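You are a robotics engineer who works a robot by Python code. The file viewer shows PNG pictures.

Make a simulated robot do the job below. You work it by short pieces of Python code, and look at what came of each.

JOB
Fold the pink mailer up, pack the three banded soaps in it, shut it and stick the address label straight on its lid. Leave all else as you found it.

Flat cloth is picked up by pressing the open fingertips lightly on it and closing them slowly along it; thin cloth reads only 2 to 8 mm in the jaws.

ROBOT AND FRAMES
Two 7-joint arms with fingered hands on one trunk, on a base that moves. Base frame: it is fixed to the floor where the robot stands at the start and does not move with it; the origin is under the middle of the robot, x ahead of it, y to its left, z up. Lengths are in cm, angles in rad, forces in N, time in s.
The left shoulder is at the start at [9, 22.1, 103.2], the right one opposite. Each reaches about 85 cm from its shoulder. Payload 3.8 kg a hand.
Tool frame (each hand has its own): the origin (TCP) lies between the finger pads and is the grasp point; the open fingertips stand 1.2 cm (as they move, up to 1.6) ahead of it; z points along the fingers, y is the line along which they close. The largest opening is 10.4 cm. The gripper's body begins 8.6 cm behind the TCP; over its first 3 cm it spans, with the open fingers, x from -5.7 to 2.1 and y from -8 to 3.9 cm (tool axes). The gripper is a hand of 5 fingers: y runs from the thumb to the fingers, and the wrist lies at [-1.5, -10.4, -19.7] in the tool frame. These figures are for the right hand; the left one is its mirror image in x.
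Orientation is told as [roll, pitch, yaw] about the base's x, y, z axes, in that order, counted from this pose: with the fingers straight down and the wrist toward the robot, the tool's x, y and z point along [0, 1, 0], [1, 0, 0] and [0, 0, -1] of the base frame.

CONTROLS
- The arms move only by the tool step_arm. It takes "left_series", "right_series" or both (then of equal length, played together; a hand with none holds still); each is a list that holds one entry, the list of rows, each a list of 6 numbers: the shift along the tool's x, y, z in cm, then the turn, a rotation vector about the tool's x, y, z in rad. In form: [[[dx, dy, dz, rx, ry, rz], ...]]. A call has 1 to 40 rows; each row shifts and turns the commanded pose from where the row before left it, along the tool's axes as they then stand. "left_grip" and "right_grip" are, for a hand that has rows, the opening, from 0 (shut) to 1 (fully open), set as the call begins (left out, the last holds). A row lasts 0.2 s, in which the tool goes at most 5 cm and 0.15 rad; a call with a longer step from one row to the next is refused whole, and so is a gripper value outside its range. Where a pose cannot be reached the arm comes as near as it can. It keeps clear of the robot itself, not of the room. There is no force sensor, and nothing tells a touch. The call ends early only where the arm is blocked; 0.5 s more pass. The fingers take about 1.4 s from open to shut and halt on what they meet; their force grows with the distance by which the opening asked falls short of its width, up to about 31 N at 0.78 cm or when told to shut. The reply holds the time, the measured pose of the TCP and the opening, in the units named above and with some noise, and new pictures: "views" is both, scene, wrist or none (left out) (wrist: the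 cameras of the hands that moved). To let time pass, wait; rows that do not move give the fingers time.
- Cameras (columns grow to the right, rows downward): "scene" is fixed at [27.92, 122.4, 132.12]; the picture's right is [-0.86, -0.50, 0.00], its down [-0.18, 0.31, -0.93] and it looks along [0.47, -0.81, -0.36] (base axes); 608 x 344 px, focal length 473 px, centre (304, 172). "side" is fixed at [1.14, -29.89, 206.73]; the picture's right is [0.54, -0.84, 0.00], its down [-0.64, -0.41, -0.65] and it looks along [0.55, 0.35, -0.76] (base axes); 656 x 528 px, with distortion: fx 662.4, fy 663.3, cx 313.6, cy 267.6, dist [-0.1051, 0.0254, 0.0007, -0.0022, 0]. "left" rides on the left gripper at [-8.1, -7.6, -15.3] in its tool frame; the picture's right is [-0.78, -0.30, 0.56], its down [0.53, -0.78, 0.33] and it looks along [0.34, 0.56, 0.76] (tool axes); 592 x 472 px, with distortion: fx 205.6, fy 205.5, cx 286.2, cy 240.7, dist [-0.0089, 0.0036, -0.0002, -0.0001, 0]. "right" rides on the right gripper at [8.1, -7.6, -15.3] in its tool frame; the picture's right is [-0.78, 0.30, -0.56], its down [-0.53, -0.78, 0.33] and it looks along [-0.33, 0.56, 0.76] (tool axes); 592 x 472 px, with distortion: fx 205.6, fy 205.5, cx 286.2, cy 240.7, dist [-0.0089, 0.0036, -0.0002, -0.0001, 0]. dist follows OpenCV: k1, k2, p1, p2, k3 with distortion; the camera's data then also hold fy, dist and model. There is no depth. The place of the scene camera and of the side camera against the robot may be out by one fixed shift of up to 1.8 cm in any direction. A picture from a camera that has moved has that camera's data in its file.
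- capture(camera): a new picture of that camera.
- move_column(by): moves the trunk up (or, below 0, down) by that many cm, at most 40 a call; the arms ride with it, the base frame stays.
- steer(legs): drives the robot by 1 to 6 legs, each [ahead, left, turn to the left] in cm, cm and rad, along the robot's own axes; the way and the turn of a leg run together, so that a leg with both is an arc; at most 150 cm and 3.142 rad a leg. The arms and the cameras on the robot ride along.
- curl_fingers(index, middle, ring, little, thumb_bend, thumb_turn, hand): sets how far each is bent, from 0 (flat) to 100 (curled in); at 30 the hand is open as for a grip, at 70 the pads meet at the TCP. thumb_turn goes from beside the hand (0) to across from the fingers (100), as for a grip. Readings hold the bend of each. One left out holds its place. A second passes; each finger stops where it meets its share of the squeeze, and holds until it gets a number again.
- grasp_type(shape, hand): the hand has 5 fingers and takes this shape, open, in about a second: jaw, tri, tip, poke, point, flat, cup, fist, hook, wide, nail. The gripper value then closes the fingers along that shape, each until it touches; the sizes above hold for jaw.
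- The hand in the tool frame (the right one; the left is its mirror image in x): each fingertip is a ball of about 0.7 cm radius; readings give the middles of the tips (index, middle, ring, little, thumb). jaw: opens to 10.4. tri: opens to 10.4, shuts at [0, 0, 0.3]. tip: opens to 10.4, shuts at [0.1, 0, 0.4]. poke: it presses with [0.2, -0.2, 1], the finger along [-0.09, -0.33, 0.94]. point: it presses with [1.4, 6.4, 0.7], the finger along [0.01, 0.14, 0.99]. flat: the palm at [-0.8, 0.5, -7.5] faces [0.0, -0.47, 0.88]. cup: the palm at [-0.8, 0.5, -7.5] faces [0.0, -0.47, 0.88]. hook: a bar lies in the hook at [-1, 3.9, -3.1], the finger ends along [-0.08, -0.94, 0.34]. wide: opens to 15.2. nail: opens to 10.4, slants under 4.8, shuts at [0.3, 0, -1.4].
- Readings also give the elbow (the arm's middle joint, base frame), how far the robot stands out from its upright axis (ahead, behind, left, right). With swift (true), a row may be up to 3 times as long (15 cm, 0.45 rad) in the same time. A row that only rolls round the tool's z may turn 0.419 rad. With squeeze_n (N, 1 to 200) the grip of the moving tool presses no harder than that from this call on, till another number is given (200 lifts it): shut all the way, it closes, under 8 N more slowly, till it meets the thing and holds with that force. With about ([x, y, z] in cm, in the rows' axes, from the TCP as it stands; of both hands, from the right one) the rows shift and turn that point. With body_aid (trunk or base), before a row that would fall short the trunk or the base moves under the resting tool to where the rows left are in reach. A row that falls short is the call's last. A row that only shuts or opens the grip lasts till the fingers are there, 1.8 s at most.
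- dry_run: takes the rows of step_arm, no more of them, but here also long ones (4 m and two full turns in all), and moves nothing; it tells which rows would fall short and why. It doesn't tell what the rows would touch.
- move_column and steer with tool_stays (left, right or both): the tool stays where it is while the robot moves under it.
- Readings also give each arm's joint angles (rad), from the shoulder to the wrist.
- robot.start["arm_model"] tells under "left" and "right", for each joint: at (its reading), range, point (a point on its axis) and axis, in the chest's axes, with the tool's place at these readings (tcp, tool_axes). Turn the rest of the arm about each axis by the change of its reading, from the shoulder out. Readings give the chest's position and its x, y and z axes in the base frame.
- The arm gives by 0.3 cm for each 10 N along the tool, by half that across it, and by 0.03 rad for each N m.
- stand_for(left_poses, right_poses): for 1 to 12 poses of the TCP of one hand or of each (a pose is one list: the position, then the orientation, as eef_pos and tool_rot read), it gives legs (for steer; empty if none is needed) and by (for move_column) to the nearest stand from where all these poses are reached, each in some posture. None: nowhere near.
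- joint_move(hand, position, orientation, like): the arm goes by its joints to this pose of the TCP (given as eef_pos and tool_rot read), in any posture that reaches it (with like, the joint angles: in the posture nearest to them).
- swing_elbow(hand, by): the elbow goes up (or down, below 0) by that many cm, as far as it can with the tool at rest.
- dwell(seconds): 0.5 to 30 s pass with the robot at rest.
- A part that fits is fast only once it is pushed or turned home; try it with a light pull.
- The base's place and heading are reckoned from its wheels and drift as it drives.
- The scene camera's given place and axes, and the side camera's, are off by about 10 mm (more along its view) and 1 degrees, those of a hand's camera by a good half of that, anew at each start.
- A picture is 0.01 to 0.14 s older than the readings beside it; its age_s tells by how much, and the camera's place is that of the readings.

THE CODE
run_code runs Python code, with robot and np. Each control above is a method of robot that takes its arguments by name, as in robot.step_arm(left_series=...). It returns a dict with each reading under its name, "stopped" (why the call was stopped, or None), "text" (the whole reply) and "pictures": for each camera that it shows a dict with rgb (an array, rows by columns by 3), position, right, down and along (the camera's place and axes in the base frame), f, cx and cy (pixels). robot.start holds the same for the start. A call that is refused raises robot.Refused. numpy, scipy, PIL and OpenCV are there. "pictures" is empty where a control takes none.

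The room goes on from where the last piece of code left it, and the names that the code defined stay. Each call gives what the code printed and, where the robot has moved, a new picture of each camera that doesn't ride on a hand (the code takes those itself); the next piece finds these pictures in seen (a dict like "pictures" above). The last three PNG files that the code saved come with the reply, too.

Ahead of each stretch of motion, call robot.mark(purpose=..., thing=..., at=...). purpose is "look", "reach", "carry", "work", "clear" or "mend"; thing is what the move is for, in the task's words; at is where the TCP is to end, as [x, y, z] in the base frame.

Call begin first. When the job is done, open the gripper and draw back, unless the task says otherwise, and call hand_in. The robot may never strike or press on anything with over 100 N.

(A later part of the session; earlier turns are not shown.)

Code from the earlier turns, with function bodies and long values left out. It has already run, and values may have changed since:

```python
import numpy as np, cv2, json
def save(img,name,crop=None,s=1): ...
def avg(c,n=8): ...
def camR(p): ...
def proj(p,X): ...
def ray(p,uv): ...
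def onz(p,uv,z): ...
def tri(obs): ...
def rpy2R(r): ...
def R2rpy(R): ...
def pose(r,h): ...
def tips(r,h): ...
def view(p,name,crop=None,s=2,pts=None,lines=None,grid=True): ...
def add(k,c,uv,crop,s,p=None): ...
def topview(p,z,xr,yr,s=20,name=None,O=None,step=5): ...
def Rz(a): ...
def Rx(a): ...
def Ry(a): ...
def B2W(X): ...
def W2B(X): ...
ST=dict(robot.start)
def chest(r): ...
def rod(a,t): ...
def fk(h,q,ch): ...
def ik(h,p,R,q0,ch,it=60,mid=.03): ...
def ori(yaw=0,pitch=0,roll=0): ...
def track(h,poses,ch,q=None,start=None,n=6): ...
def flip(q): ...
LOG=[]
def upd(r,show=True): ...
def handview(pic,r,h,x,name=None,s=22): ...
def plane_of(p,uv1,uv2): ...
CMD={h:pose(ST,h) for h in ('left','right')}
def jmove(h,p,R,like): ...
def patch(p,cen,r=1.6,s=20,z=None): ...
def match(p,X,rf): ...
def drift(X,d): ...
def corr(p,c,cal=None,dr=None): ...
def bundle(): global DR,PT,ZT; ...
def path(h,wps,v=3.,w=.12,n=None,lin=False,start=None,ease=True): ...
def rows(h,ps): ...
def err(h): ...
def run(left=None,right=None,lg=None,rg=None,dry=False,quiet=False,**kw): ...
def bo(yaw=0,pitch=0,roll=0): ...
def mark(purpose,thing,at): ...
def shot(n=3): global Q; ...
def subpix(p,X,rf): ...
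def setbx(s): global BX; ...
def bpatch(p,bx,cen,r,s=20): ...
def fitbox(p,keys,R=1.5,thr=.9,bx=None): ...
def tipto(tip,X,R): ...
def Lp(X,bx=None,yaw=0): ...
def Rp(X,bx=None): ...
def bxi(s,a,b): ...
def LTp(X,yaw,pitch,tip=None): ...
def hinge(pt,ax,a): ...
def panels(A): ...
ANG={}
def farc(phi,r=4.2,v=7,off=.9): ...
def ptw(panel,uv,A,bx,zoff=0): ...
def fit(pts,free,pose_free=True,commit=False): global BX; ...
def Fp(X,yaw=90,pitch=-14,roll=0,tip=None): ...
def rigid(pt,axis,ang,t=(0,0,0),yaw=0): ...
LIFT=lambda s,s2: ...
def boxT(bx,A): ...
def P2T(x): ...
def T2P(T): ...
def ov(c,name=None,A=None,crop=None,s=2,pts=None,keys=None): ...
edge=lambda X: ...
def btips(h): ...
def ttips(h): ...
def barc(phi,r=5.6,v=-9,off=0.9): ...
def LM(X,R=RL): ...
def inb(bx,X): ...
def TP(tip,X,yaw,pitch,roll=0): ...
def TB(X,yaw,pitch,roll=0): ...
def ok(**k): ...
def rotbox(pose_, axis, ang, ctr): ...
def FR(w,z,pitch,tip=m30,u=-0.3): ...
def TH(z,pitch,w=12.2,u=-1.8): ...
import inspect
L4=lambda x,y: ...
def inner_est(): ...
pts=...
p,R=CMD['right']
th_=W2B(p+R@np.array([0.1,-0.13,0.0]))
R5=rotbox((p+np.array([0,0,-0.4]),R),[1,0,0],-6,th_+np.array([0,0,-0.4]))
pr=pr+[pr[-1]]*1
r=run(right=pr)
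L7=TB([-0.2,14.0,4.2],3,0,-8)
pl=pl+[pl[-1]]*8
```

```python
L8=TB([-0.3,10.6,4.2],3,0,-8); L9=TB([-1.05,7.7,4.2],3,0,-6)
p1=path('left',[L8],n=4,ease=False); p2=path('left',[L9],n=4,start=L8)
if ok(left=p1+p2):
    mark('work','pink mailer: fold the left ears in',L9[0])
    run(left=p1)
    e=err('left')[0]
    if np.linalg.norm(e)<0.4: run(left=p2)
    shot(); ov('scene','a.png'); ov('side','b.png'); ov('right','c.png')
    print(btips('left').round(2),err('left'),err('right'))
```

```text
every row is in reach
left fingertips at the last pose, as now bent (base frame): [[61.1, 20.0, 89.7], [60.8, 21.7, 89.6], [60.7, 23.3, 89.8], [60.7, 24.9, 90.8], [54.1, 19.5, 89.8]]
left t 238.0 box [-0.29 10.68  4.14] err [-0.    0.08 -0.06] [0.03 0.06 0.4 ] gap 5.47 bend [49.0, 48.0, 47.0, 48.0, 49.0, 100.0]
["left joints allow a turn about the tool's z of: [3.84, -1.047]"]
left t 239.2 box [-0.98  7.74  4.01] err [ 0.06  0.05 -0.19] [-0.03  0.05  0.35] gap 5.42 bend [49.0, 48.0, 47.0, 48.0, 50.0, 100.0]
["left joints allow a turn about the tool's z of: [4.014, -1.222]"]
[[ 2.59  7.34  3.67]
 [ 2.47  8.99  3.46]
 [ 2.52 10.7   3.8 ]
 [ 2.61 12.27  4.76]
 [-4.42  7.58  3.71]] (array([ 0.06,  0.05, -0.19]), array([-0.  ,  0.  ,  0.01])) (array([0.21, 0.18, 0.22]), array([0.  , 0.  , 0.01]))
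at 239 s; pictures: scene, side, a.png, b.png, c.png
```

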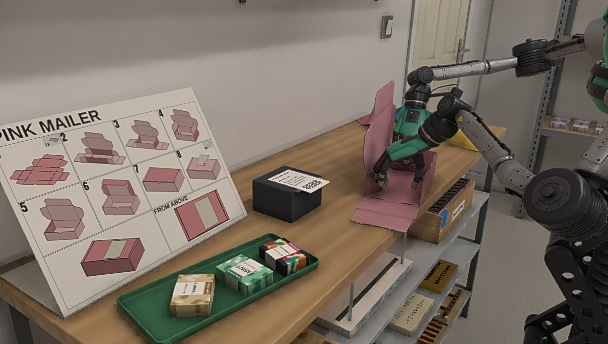

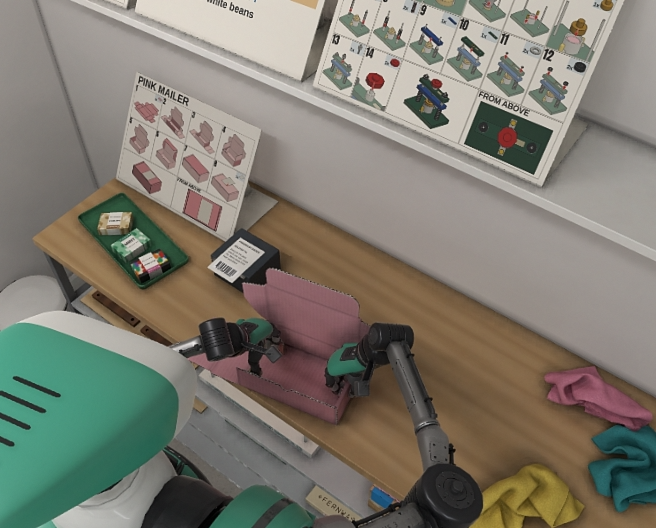

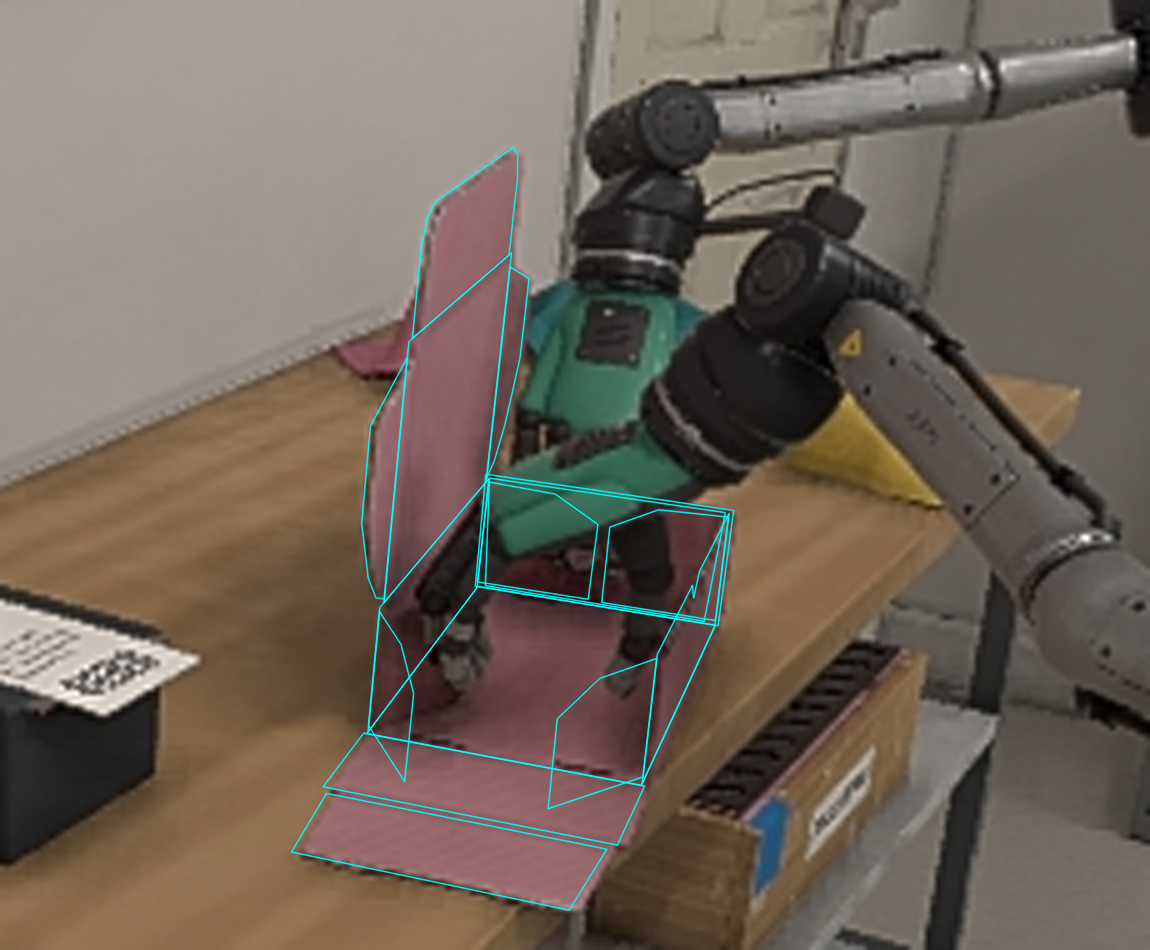

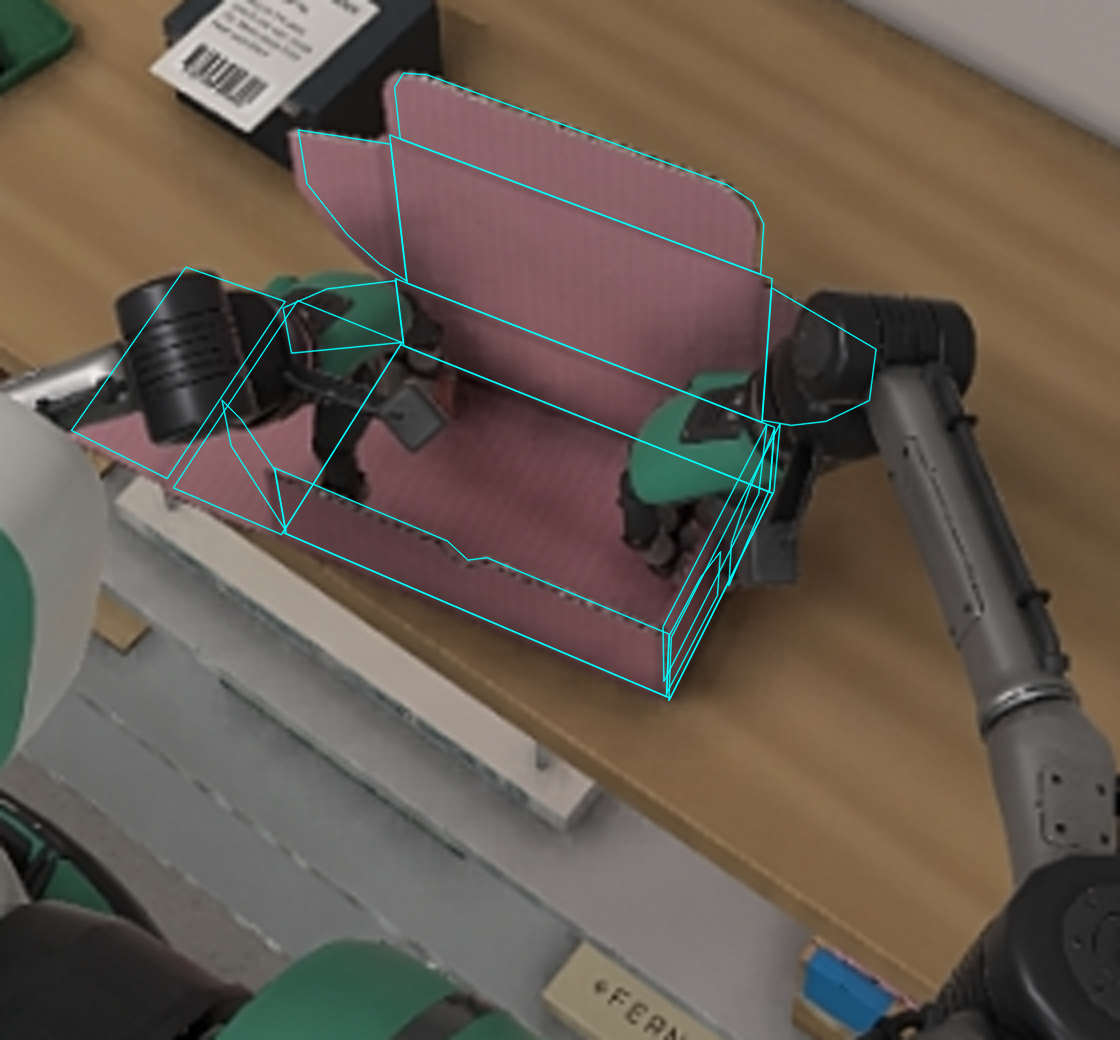

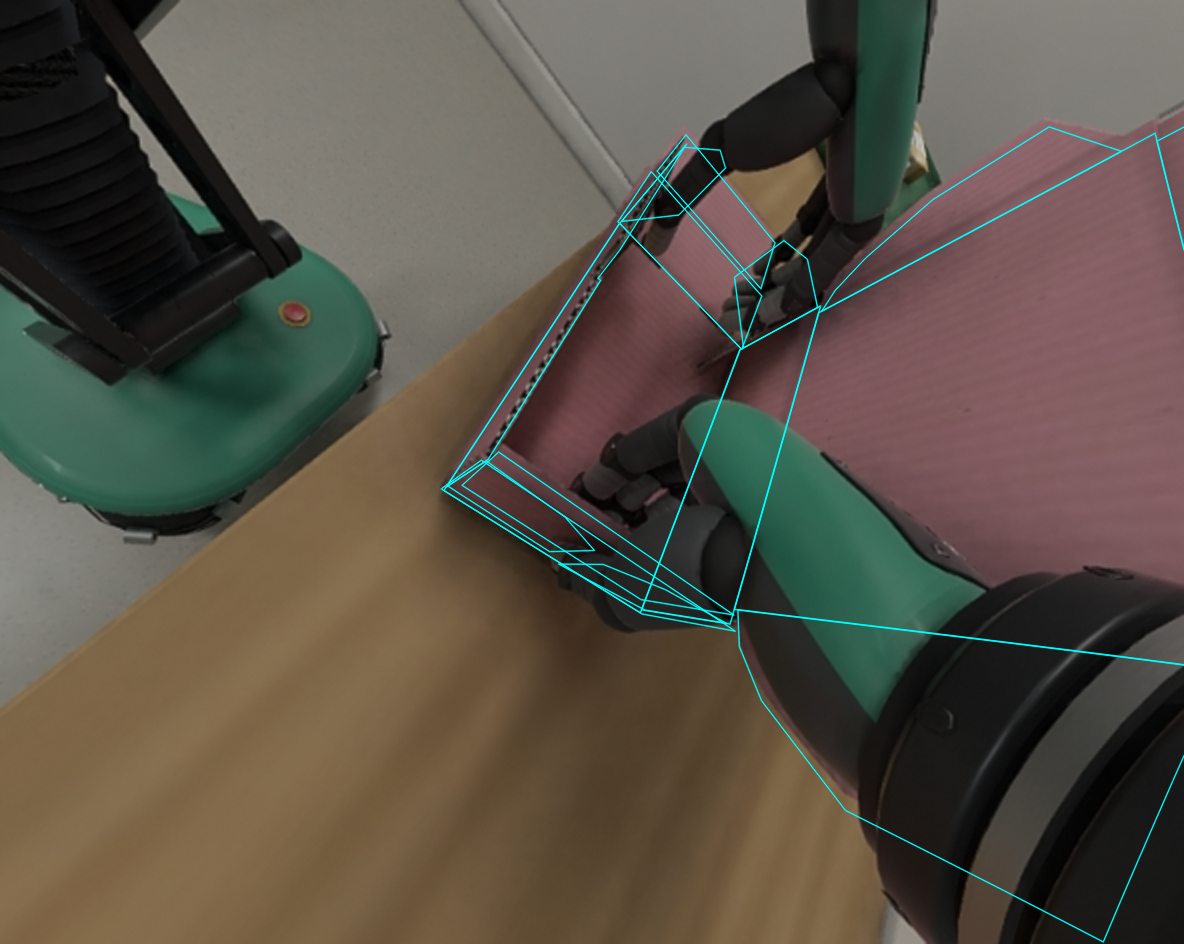

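```python
ANG.update(efL=160,ebL=155)
ov('left','a.png',keys=['efL','ebL','floor']); view(Q['right'],'b.png',(290,70,430,210),8); view(Q['left'],'c.png')
```

```text
at 239 s; pictures: a.png, b.png, c.png
```

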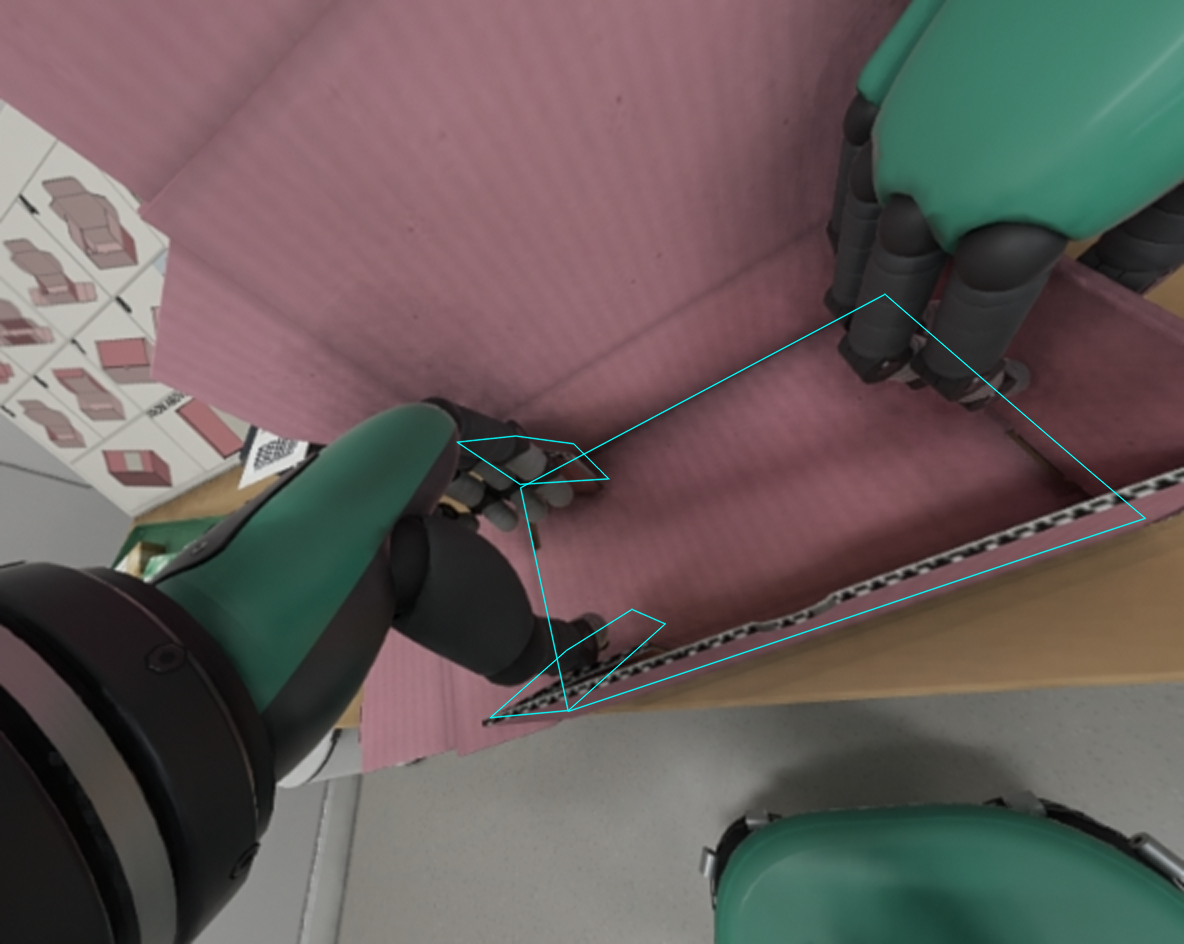

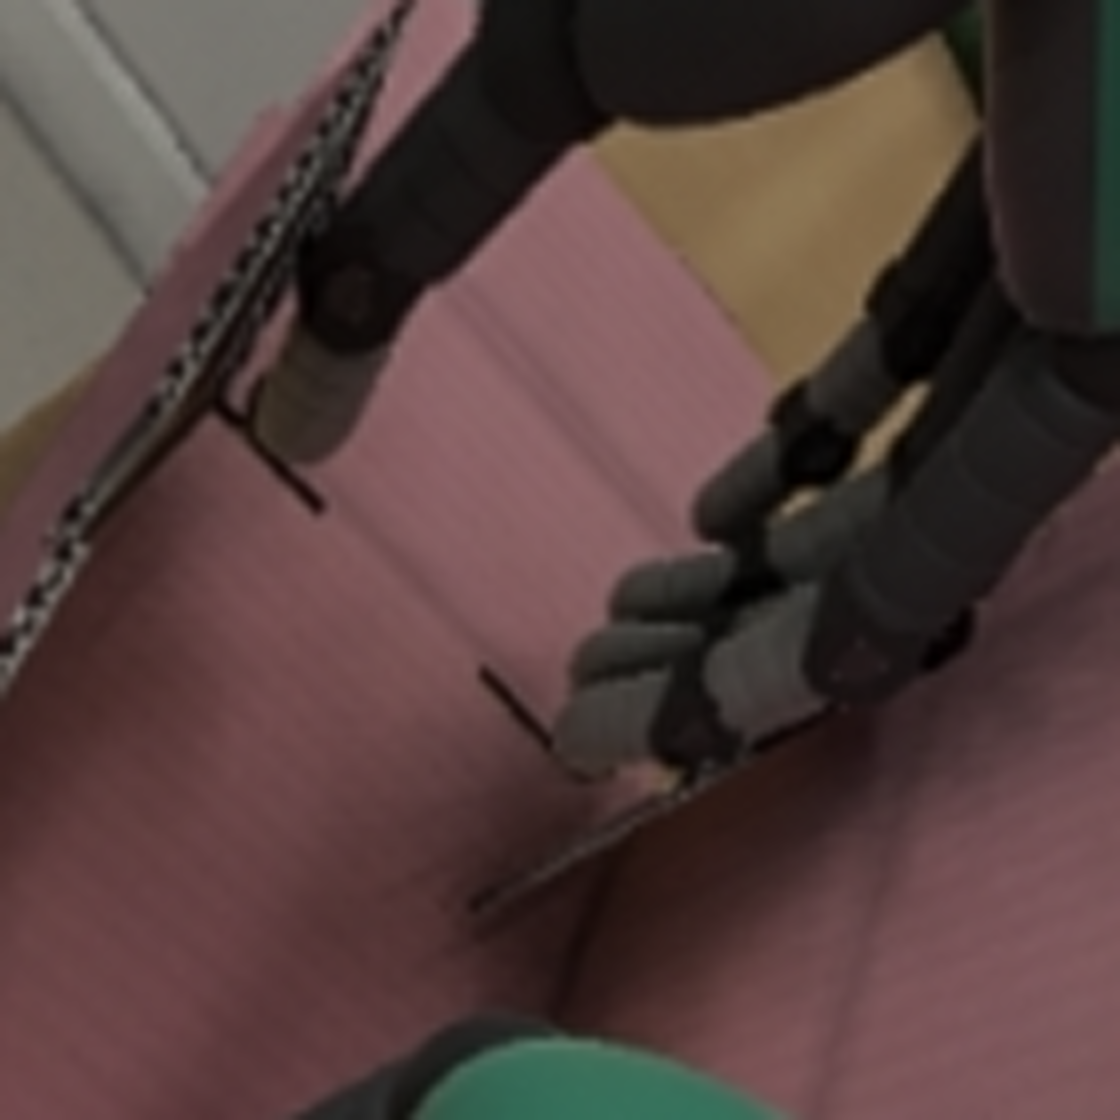

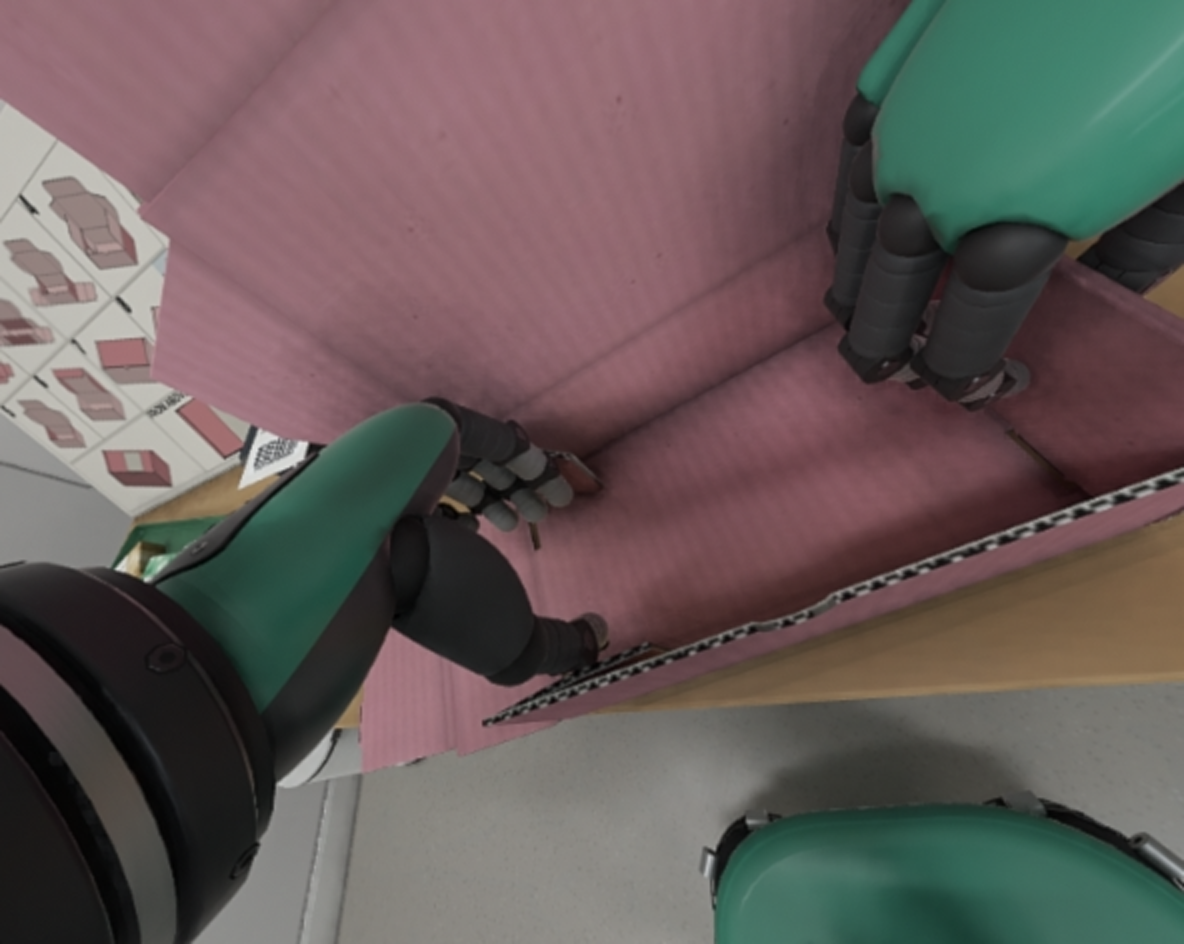

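```python
BXo={'c':np.array([60.29,11.92,85.96]),'th':np.radians(3.85)}
for r in LOG:
    t=r.get('time')
    if t and 150<t<211:
        p=np.array(r['right_eef_pos']); pb=Rz(BXo['th']).T@(p-BXo['c'])
        P,R=pose(r,'right'); m=Rz(BXo['th']).T@(tips(r,'right')[1]-BXo['c']); th=Rz(BXo['th']).T@(tips(r,'right')[4]-BXo['c'])
        pl=Rz(BXo['th']).T@(np.array(r['left_eef_pos'])-BXo['c'])
        print(t,'mid',m.round(1),'thumb',th.round(1),'rot',np.degrees(r['right_tool_rot']).round(0),r['right_bend'],'L',pl.round(1))
```

```text
152.0 mid [ -0.3 -33.8   4. ] thumb [ -1.2 -42.9   5.4] rot [ 0.  8. 94.] [40.0, 41.0, 40.0, 41.0, 39.0, 99.0] L [-7.7  3.2  3.5]
153.2 mid [ -0.3 -28.9   4.7] thumb [ -1.7 -39.6   4.9] rot [ 0.  8. 94.] [11.0, 10.0, 4.0, 29.0, 68.0, 99.0] L [-7.7  3.2  3.5]
155.1 mid [  7.9 -20.4   3.7] thumb [  7.1 -33.4   2.8] rot [-0.  6. 96.] [0.0, 0.0, 0.0, 6.0, 32.0, 100.0] L [-7.7  3.2  3.5]
165.1 mid [  7.9 -20.    4.1] thumb [  7.1 -33.4   2.8] rot [-0.  6. 96.] [0.0, 0.0, 0.0, 1.0, 32.0, 100.0] L [-7.7  3.1  3.5]
167.8 mid [ 9.6 -9.6  4. ] thumb [  5.4 -22.2   2.3] rot [ 0.  4. 80.] [0.0, 0.0, 0.0, 1.0, 32.0, 100.0] L [-7.8  3.2  3.6]
177.8 mid [ 9.7 -9.7  3.8] thumb [  5.4 -22.2   2.3] rot [ 0.  4. 81.] [0.0, 0.0, 0.0, 1.0, 32.0, 100.0] L [-7.8  3.1  3.6]
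181.6 mid [  0.5 -27.3   1.5] thumb [ -0.9 -40.4   1.5] rot [ 0. 11. 94.] [0.0, 0.0, 0.0, 1.0, 32.0, 100.0] L [-8.3  3.6  5.2]
182.9 mid [  0.5 -27.3   1.5] thumb [ -0.9 -40.4   1.5] rot [ 0. 11. 94.] [0.0, 0.0, 0.0, 1.0, 32.0, 100.0] L [-8.4  3.6  6.1]
186.6 mid [ -1.2 -21.1   7. ] thumb [ -2.4 -34.2   6.8] rot [ 1. 10. 95.] [0.0, 1.0, 0.0, 1.0, 32.0, 100.0] L [-7.8  3.2  3.5]
188.7 mid [ -0.7 -13.6  10.3] thumb [ -1.8 -26.7   9.7] rot [ 0.  8. 95.] [0.0, 0.0, 0.0, 1.0, 32.0, 100.0] L [-7.7  3.2  3.5]
190.4 mid [ -0.6 -14.5   9.5] thumb [ -1.8 -27.    9.6] rot [-0.  8. 95.] [31.0, 5.0, 26.0, 30.0, 33.0, 99.0] L [-7.7  3.2  3.5]
191.3 mid [ -0.5 -14.5   9.5] thumb [ -1.9 -25.7   9.7] rot [-0.  8. 95.] [30.0, 5.0, 30.0, 31.0, 68.0, 98.0] L [-7.7  3.2  3.5]
191.6 mid [ -0.5 -14.5   9.5] thumb [ -1.9 -25.7   9.7] rot [-0.  8. 95.] [30.0, 5.0, 30.0, 31.0, 68.0, 98.0] L [-7.7  3.2  3.5]
192.5 mid [ -0.6 -15.    9.2] thumb [ -1.9 -25.7   9.7] rot [-0.  8. 95.] [30.0, 9.0, 30.0, 31.0, 68.0, 98.0] L [-7.7  3.2  3.5]
194.0 mid [ -0.3 -19.6  10.4] thumb [ -1.5 -29.2   7.1] rot [ -0. -14.  95.] [30.0, 12.0, 30.0, 31.0, 68.0, 98.0] L [-7.7  3.2  3.5]
195.1 mid [ -0.1 -22.2   8.8] thumb [ -1.5 -29.2   7.1] rot [ -0. -14.  95.] [30.0, 30.0, 30.0, 31.0, 68.0, 99.0] L [-7.7  3.2  3.5]
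196.4 mid [ -0.1 -24.4   8.2] thumb [ -1.5 -29.2   7.1] rot [ -0. -14.  95.] [43.0, 47.0, 47.0, 47.0, 68.0, 99.0] L [-7.7  3.2  3.5]
199.9 mid [-0.4 -9.8 10.7] thumb [ -1.9 -12.8   6.7] rot [  1. -52.  95.] [44.0, 48.0, 47.0, 47.0, 68.0, 99.0] L [-7.7  3.2  3.5]
202.3 mid [-0.6 -8.1  6.9] thumb [ -1.5 -12.9   5. ] rot [ -0. -20.  96.] [47.0, 48.0, 47.0, 47.0, 67.0, 100.0] L [-7.8  3.2  3.5]
204.4 mid [-0.6 -7.3  6.2] thumb [ -1.4 -12.6   5.7] rot [-1.  0. 96.] [47.0, 51.0, 47.0, 47.0, 65.0, 100.0] L [-7.8  3.2  3.5]
205.9 mid [-0.5 -8.2  7. ] thumb [ -1.2 -12.9   5.3] rot [ -0. -22.  95.] [47.0, 48.0, 47.0, 47.0, 67.0, 100.0] L [-7.8  3.2  3.5]
207.1 mid [-0.6 -8.2  7. ] thumb [ -1.6 -12.7   5.6] rot [ -0. -22.  95.] [47.0, 47.0, 47.0, 47.0, 64.0, 100.0] L [-7.9  3.2  2.8]
210.2 mid [-0.5 -8.2  7.7] thumb [ -1.4 -12.6   5.6] rot [  0. -27.  95.] [47.0, 48.0, 47.0, 47.0, 67.0, 100.0] L [ 1.  14.1  4.8]
at 239 s; pictures: none, as the robot has not moved
```

```python
fmL=np.array([1.05,10.8,-2.08]); m47L=np.array([1.1,3.55,0.5]); ttL=np.array([-0.35,-1.3,0.37])
def FL(w,z,pitch,tip,u=-0.3): return TP(tip,[u,w,z],-90,pitch,0)
def THL(z,pitch,w=12.2,u=-1.7): return TP(ttL,[u,w,z],-90,pitch,0)
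pre=FL(27.3,1.9,13,fmL,u=-0.6); print(W2B(pre[0]),pre[0])
La=TB([-0.25,7.6,4.2],3,0,-6)
W=[TB([-0.6,11,4.4],3,0,-6),TB([-0.8,16,5.5],-3,0,-5),TB([-1.2,23,7.5],-32,4,-2),TB([-1.5,32,6],-68,10,0),pre]
pl=path('left',[La],n=2,ease=False)+[La]+path('left',W,v=3.2,w=.13,start=La); print(len(pl))
if ok(left=pl):
    mark('reach','pink mailer: left side panel',pre[0])
    run(left=pl)
    r=upd(robot.curl_fingers(index=0,middle=0,ring=0,little=47,thumb_bend=67,thumb_turn=100,hand='left')); print(r['left_bend'])
    shot(); ANG.update(efL=90,ebL=90); ov('scene','a.png'); ov('side','b.png'); ov('right','c.png')
    print(btips('left').round(2),err('left'),err('right'))
```

```text
[-1.65 38.29  2.3 ] [53.4  50.27 88.26]
19
every row is in reach
left fingertips at the last pose, as now bent (base frame): [[53.1, 47.0, 87.0], [54.8, 47.2, 87.0], [56.4, 47.1, 87.4], [58.0, 46.8, 88.5], [53.0, 53.7, 88.7]]
left t 243.5 box [-1.79 38.38  2.37] err [-0.15  0.07  0.07] [ 0.06  0.01 -0.05] gap 5.63 bend [48.0, 48.0, 47.0, 48.0, 49.0, 100.0]
["left joints allow a turn about the tool's z of: [2.094, -5.236]"]
[11.0, 12.0, 9.0, 47.0, 67.0, 100.0]
[[-2.78 29.83  1.73]
 [-0.76 29.47  1.19]
 [ 1.45 29.39  1.93]
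 [ 2.52 34.23  2.64]
 [-1.84 39.58  2.31]] (array([-0.16,  0.06,  0.07]), array([0., 0., 0.])) (array([0.15, 0.24, 0.4 ]), array([ 0., -0.,  0.]))
at 245 s; pictures: scene, side, a.png, b.png, c.png
```

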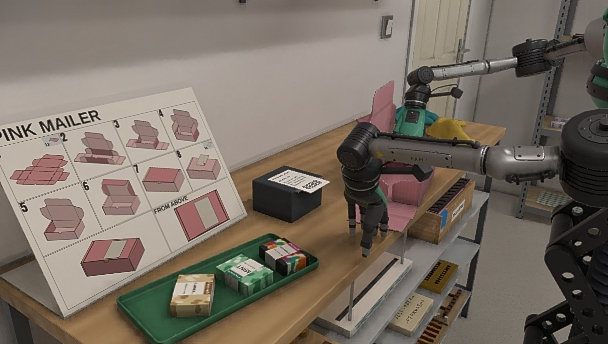

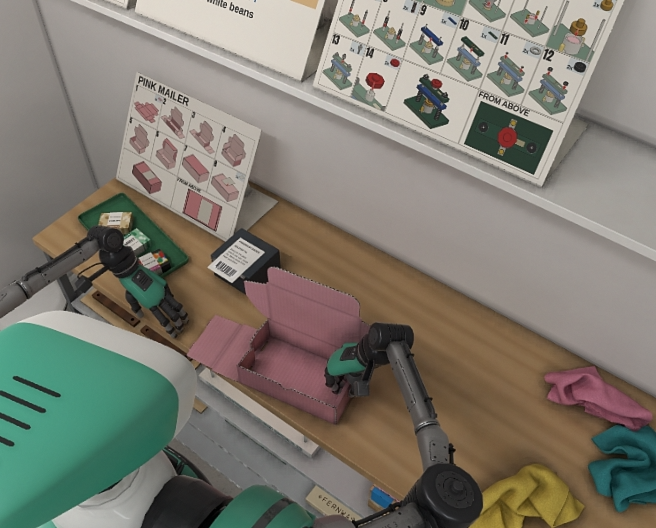

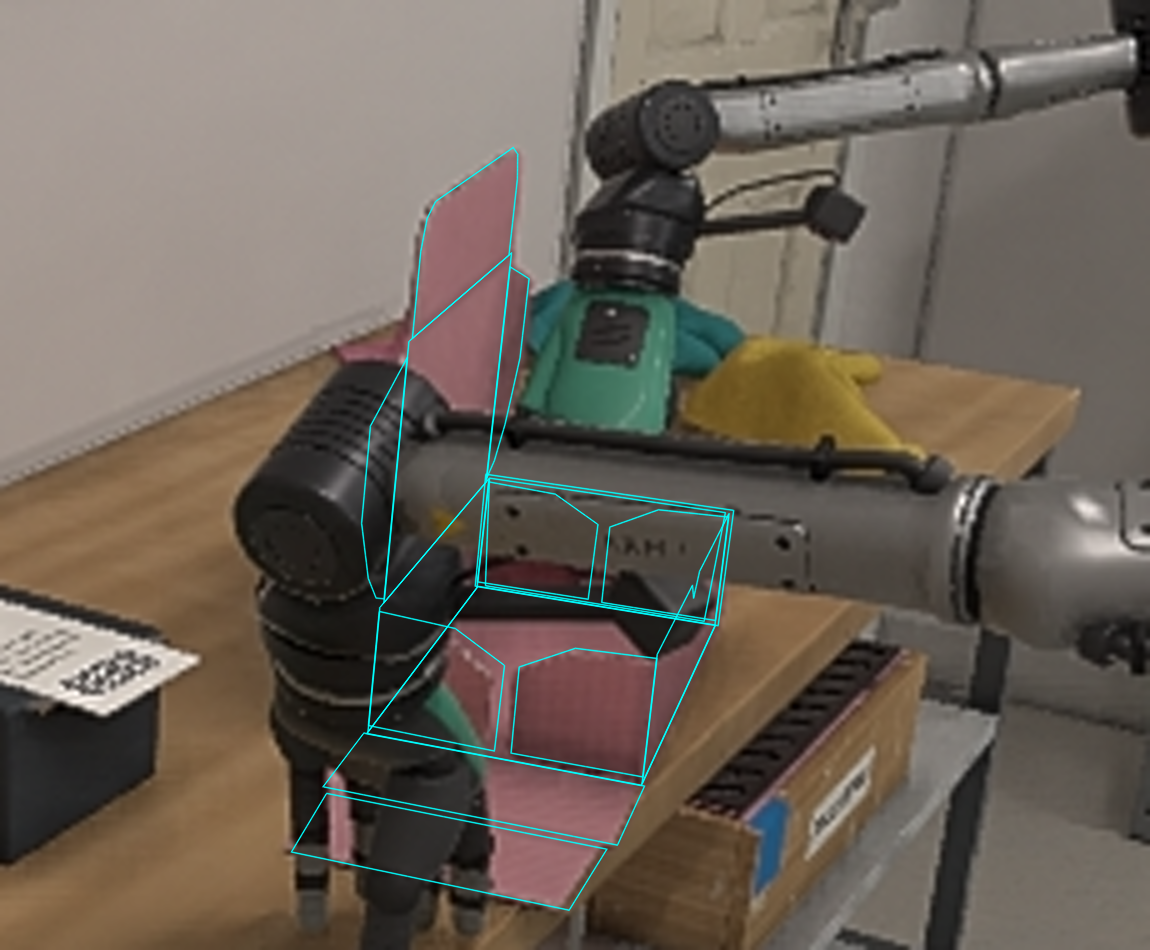

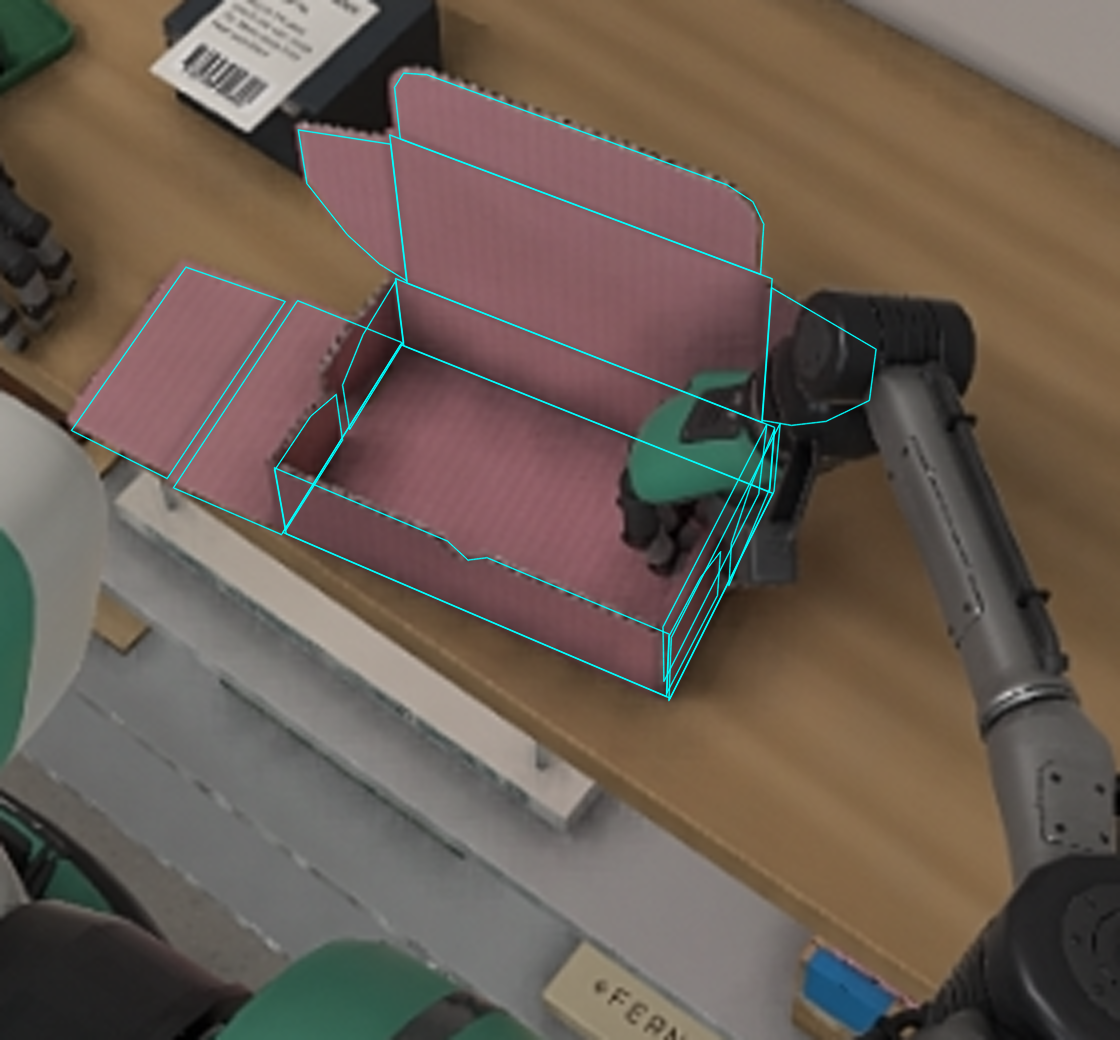

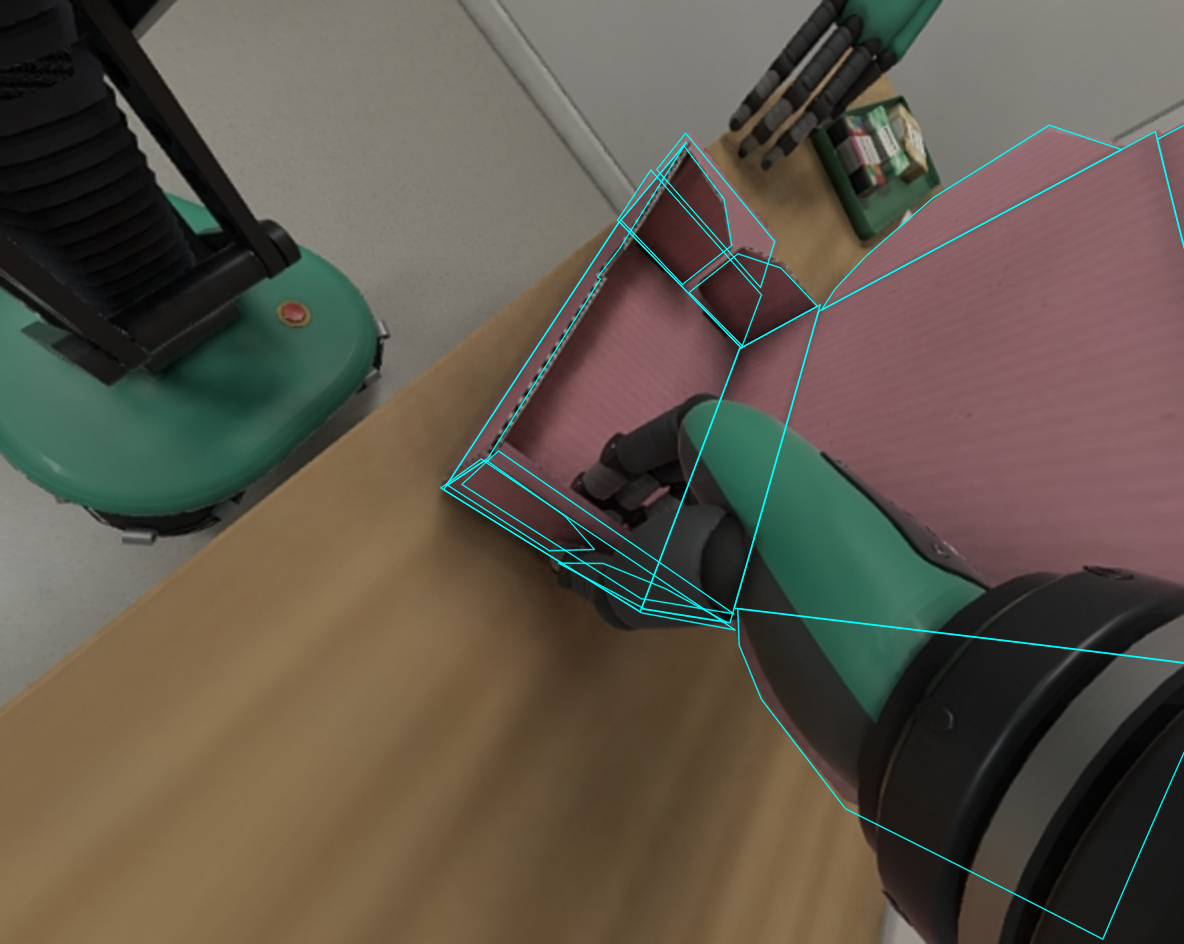

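```python
ANG['ebL']=79
p,R=CMD['right']; pc=W2B(p+R@np.array([0,0.85,0.1])); print(pc)
R6=rotbox(rotbox((p,R),[1,0,0],7,pc),[1,0,0],7,[0,-11.35,-0.3])
print(W2B(R6[0]+R6[1]@np.array([0,0.85,0.1])))
pr=path('right',[R6],n=4)
if ok(right=pr):
    mark('work','pink mailer: tip the box to raise the left side panel',R6[0])
    run(right=pr)
    shot(); ov('left','a.png'); ov('side','b.png'); view(Q['right'],'c.png')
    print(btips('left').round(2),ST['left_bend'],btips('right').round(2))
```

```text
[ -0.91 -10.74   3.11]
[ -0.91 -11.16   3.16]
every row is in reach
right fingertips at the last pose, as now bent (base frame): [[59.2, 2.1, 89.0], [60.9, 2.3, 89.2], [62.5, 2.4, 89.4], [64.0, 2.9, 90.5], [60.1, 0.3, 89.1]]
right t 246.0 box [ -0.92 -11.76   3.34] err [-0.05  0.25  0.11] [ 0.02 -0.14  0.28] gap 1.47 bend [62.0, 64.0, 64.0, 62.0, 74.0, 100.0]
["right joints allow a turn about the tool's z of: [3.84, -1.92]"]
[[-3.04 28.37  2.69]
 [-0.63 27.59  1.79]
 [ 1.54 28.29  2.46]
 [ 2.53 34.26  2.65]
 [-2.01 39.54  2.38]] [0.0, 0.0, 0.0, 47.0, 38.0, 100.0] [[ -1.45 -10.03   3.11]
 [  0.28 -10.06   3.36]
 [  1.81 -10.03   3.57]
 [  3.23  -9.82   4.61]
 [ -0.89 -11.76   3.38]]
at 246 s; pictures: scene, side, a.png, b.png, c.png
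```

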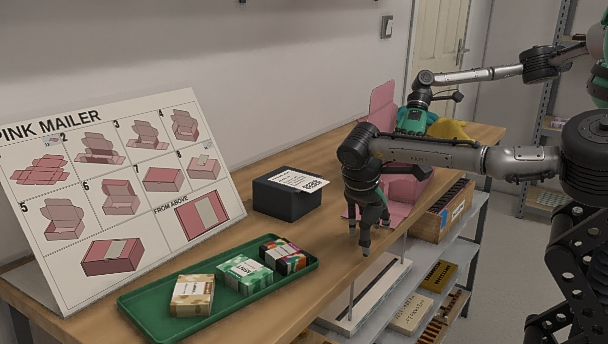

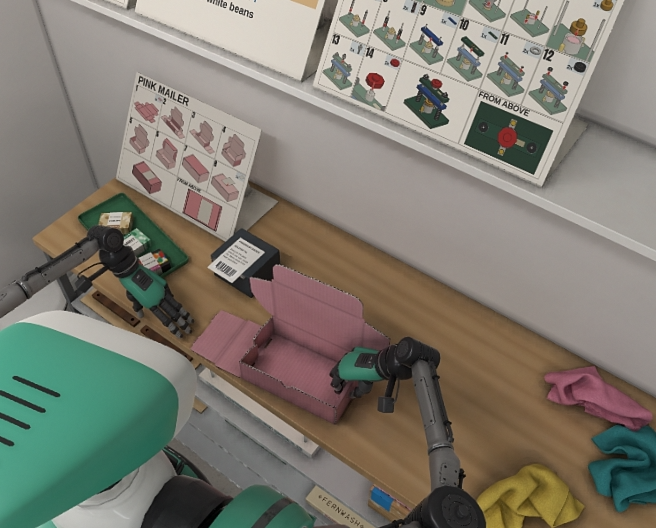

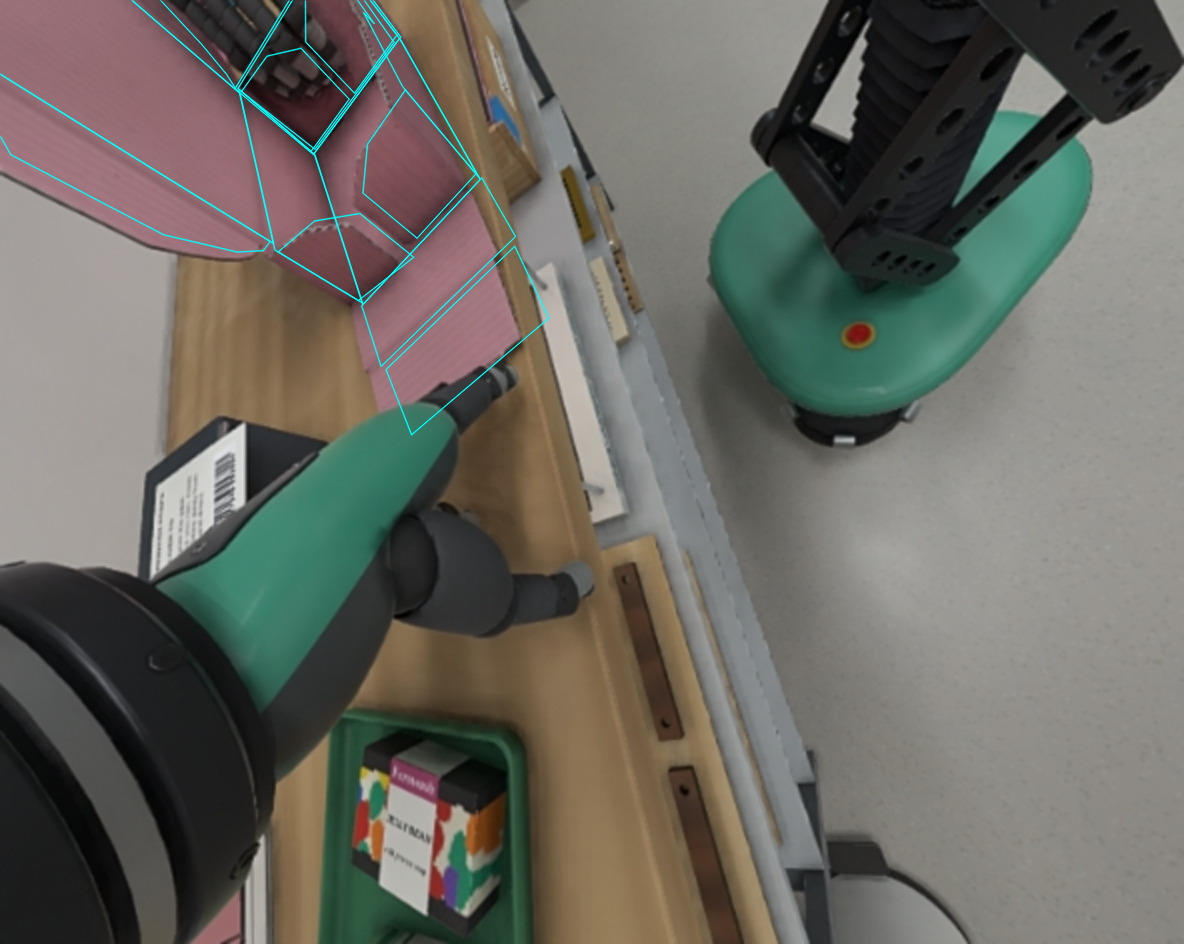

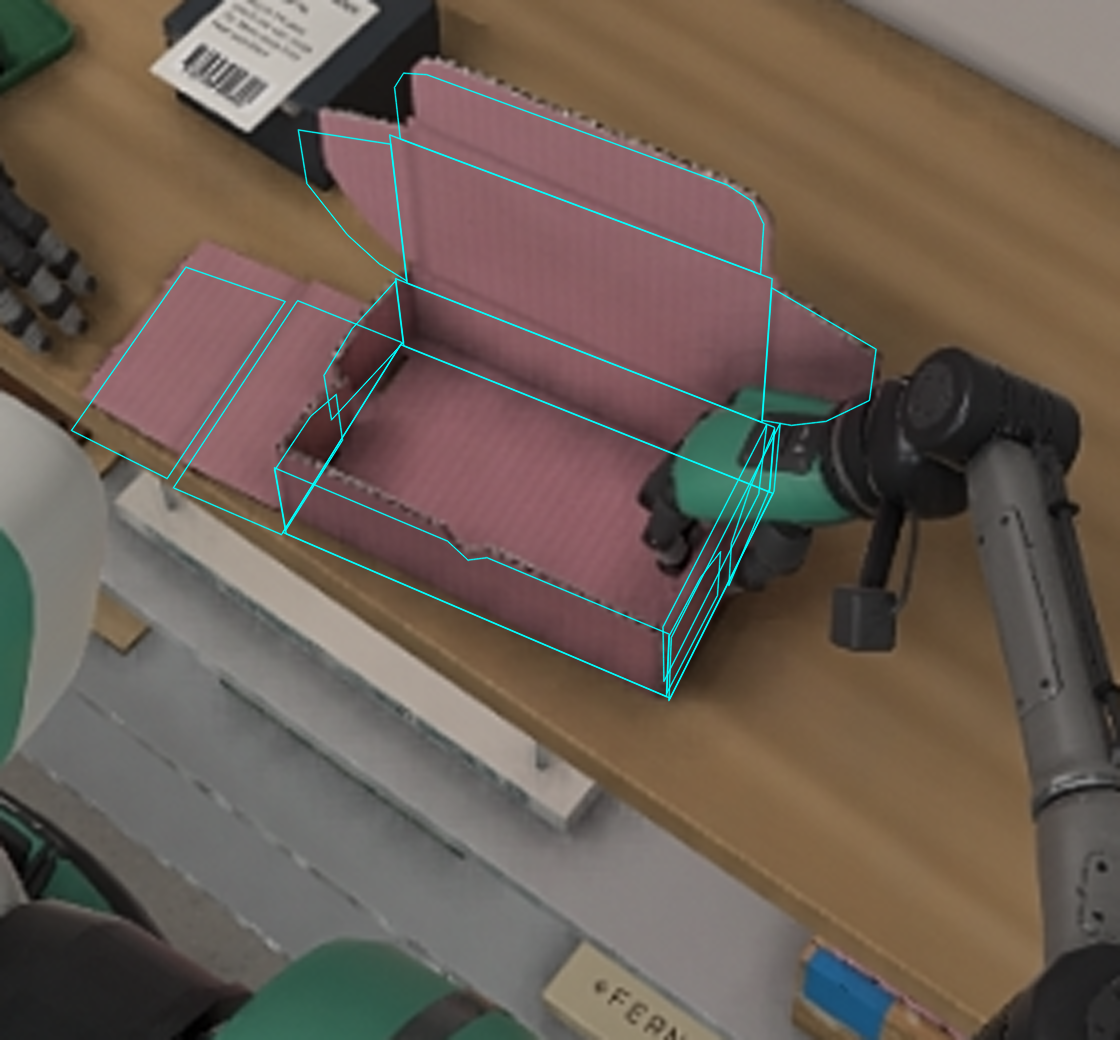

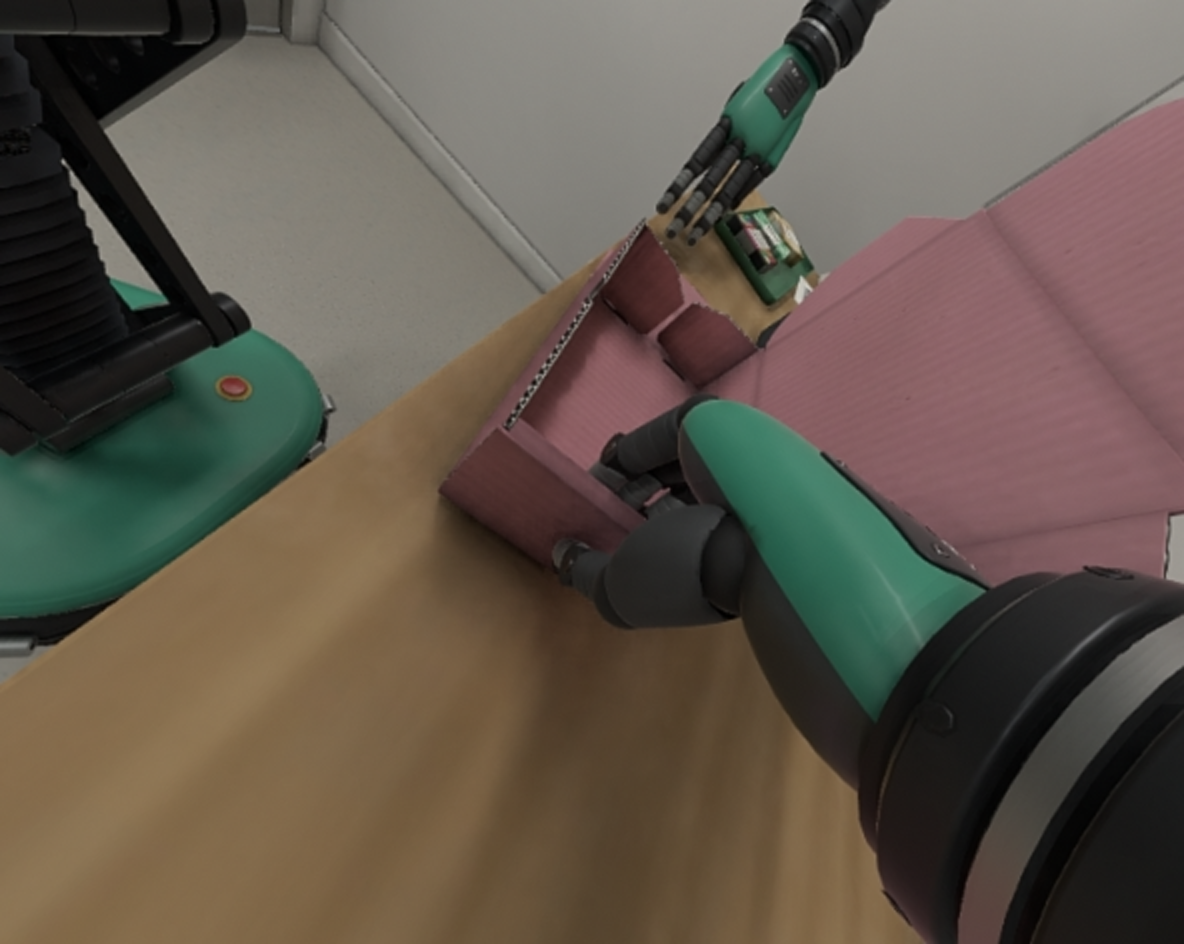

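```python
view(Q['left'],'a.png',(160,70,300,230),7); view(Q['side'],'b.png',(180,295,290,385),10); view(Q['scene'],'c.png',(325,170,435,240),10)
pts=[('left','iL',(-6.05,24.75),(521,343)),('side','iL',(-6.05,24.75),(86,394)),('side','iL',(6.05,24.75),(203,240)),('side','dL',(23.4,15.8),(320,110)),('side','dR',(23.4,-15.8),(883,354)),
('side','floor',(-6.75,-11.3),(668,697)),('side','f',(-13.1,11),(279,451)),('right','floor',(-6.75,-11.3),(440,489)),('right','f',(-13.1,11),(645,220))]
fit(pts,['f','b','roll']); fit(pts,['f','b','roll','oL'])
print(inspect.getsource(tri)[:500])
```

```text
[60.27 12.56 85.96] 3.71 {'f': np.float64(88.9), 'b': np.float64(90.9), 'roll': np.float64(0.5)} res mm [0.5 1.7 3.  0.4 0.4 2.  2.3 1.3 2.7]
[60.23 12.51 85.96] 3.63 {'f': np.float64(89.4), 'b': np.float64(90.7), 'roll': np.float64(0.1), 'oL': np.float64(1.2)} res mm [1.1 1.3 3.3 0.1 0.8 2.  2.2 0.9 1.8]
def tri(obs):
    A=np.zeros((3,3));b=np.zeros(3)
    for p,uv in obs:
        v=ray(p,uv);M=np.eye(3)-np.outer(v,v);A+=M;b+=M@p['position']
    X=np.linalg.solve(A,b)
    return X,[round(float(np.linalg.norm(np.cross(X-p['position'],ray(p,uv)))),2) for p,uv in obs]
at 246 s; pictures: a.png, b.png, c.png
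```

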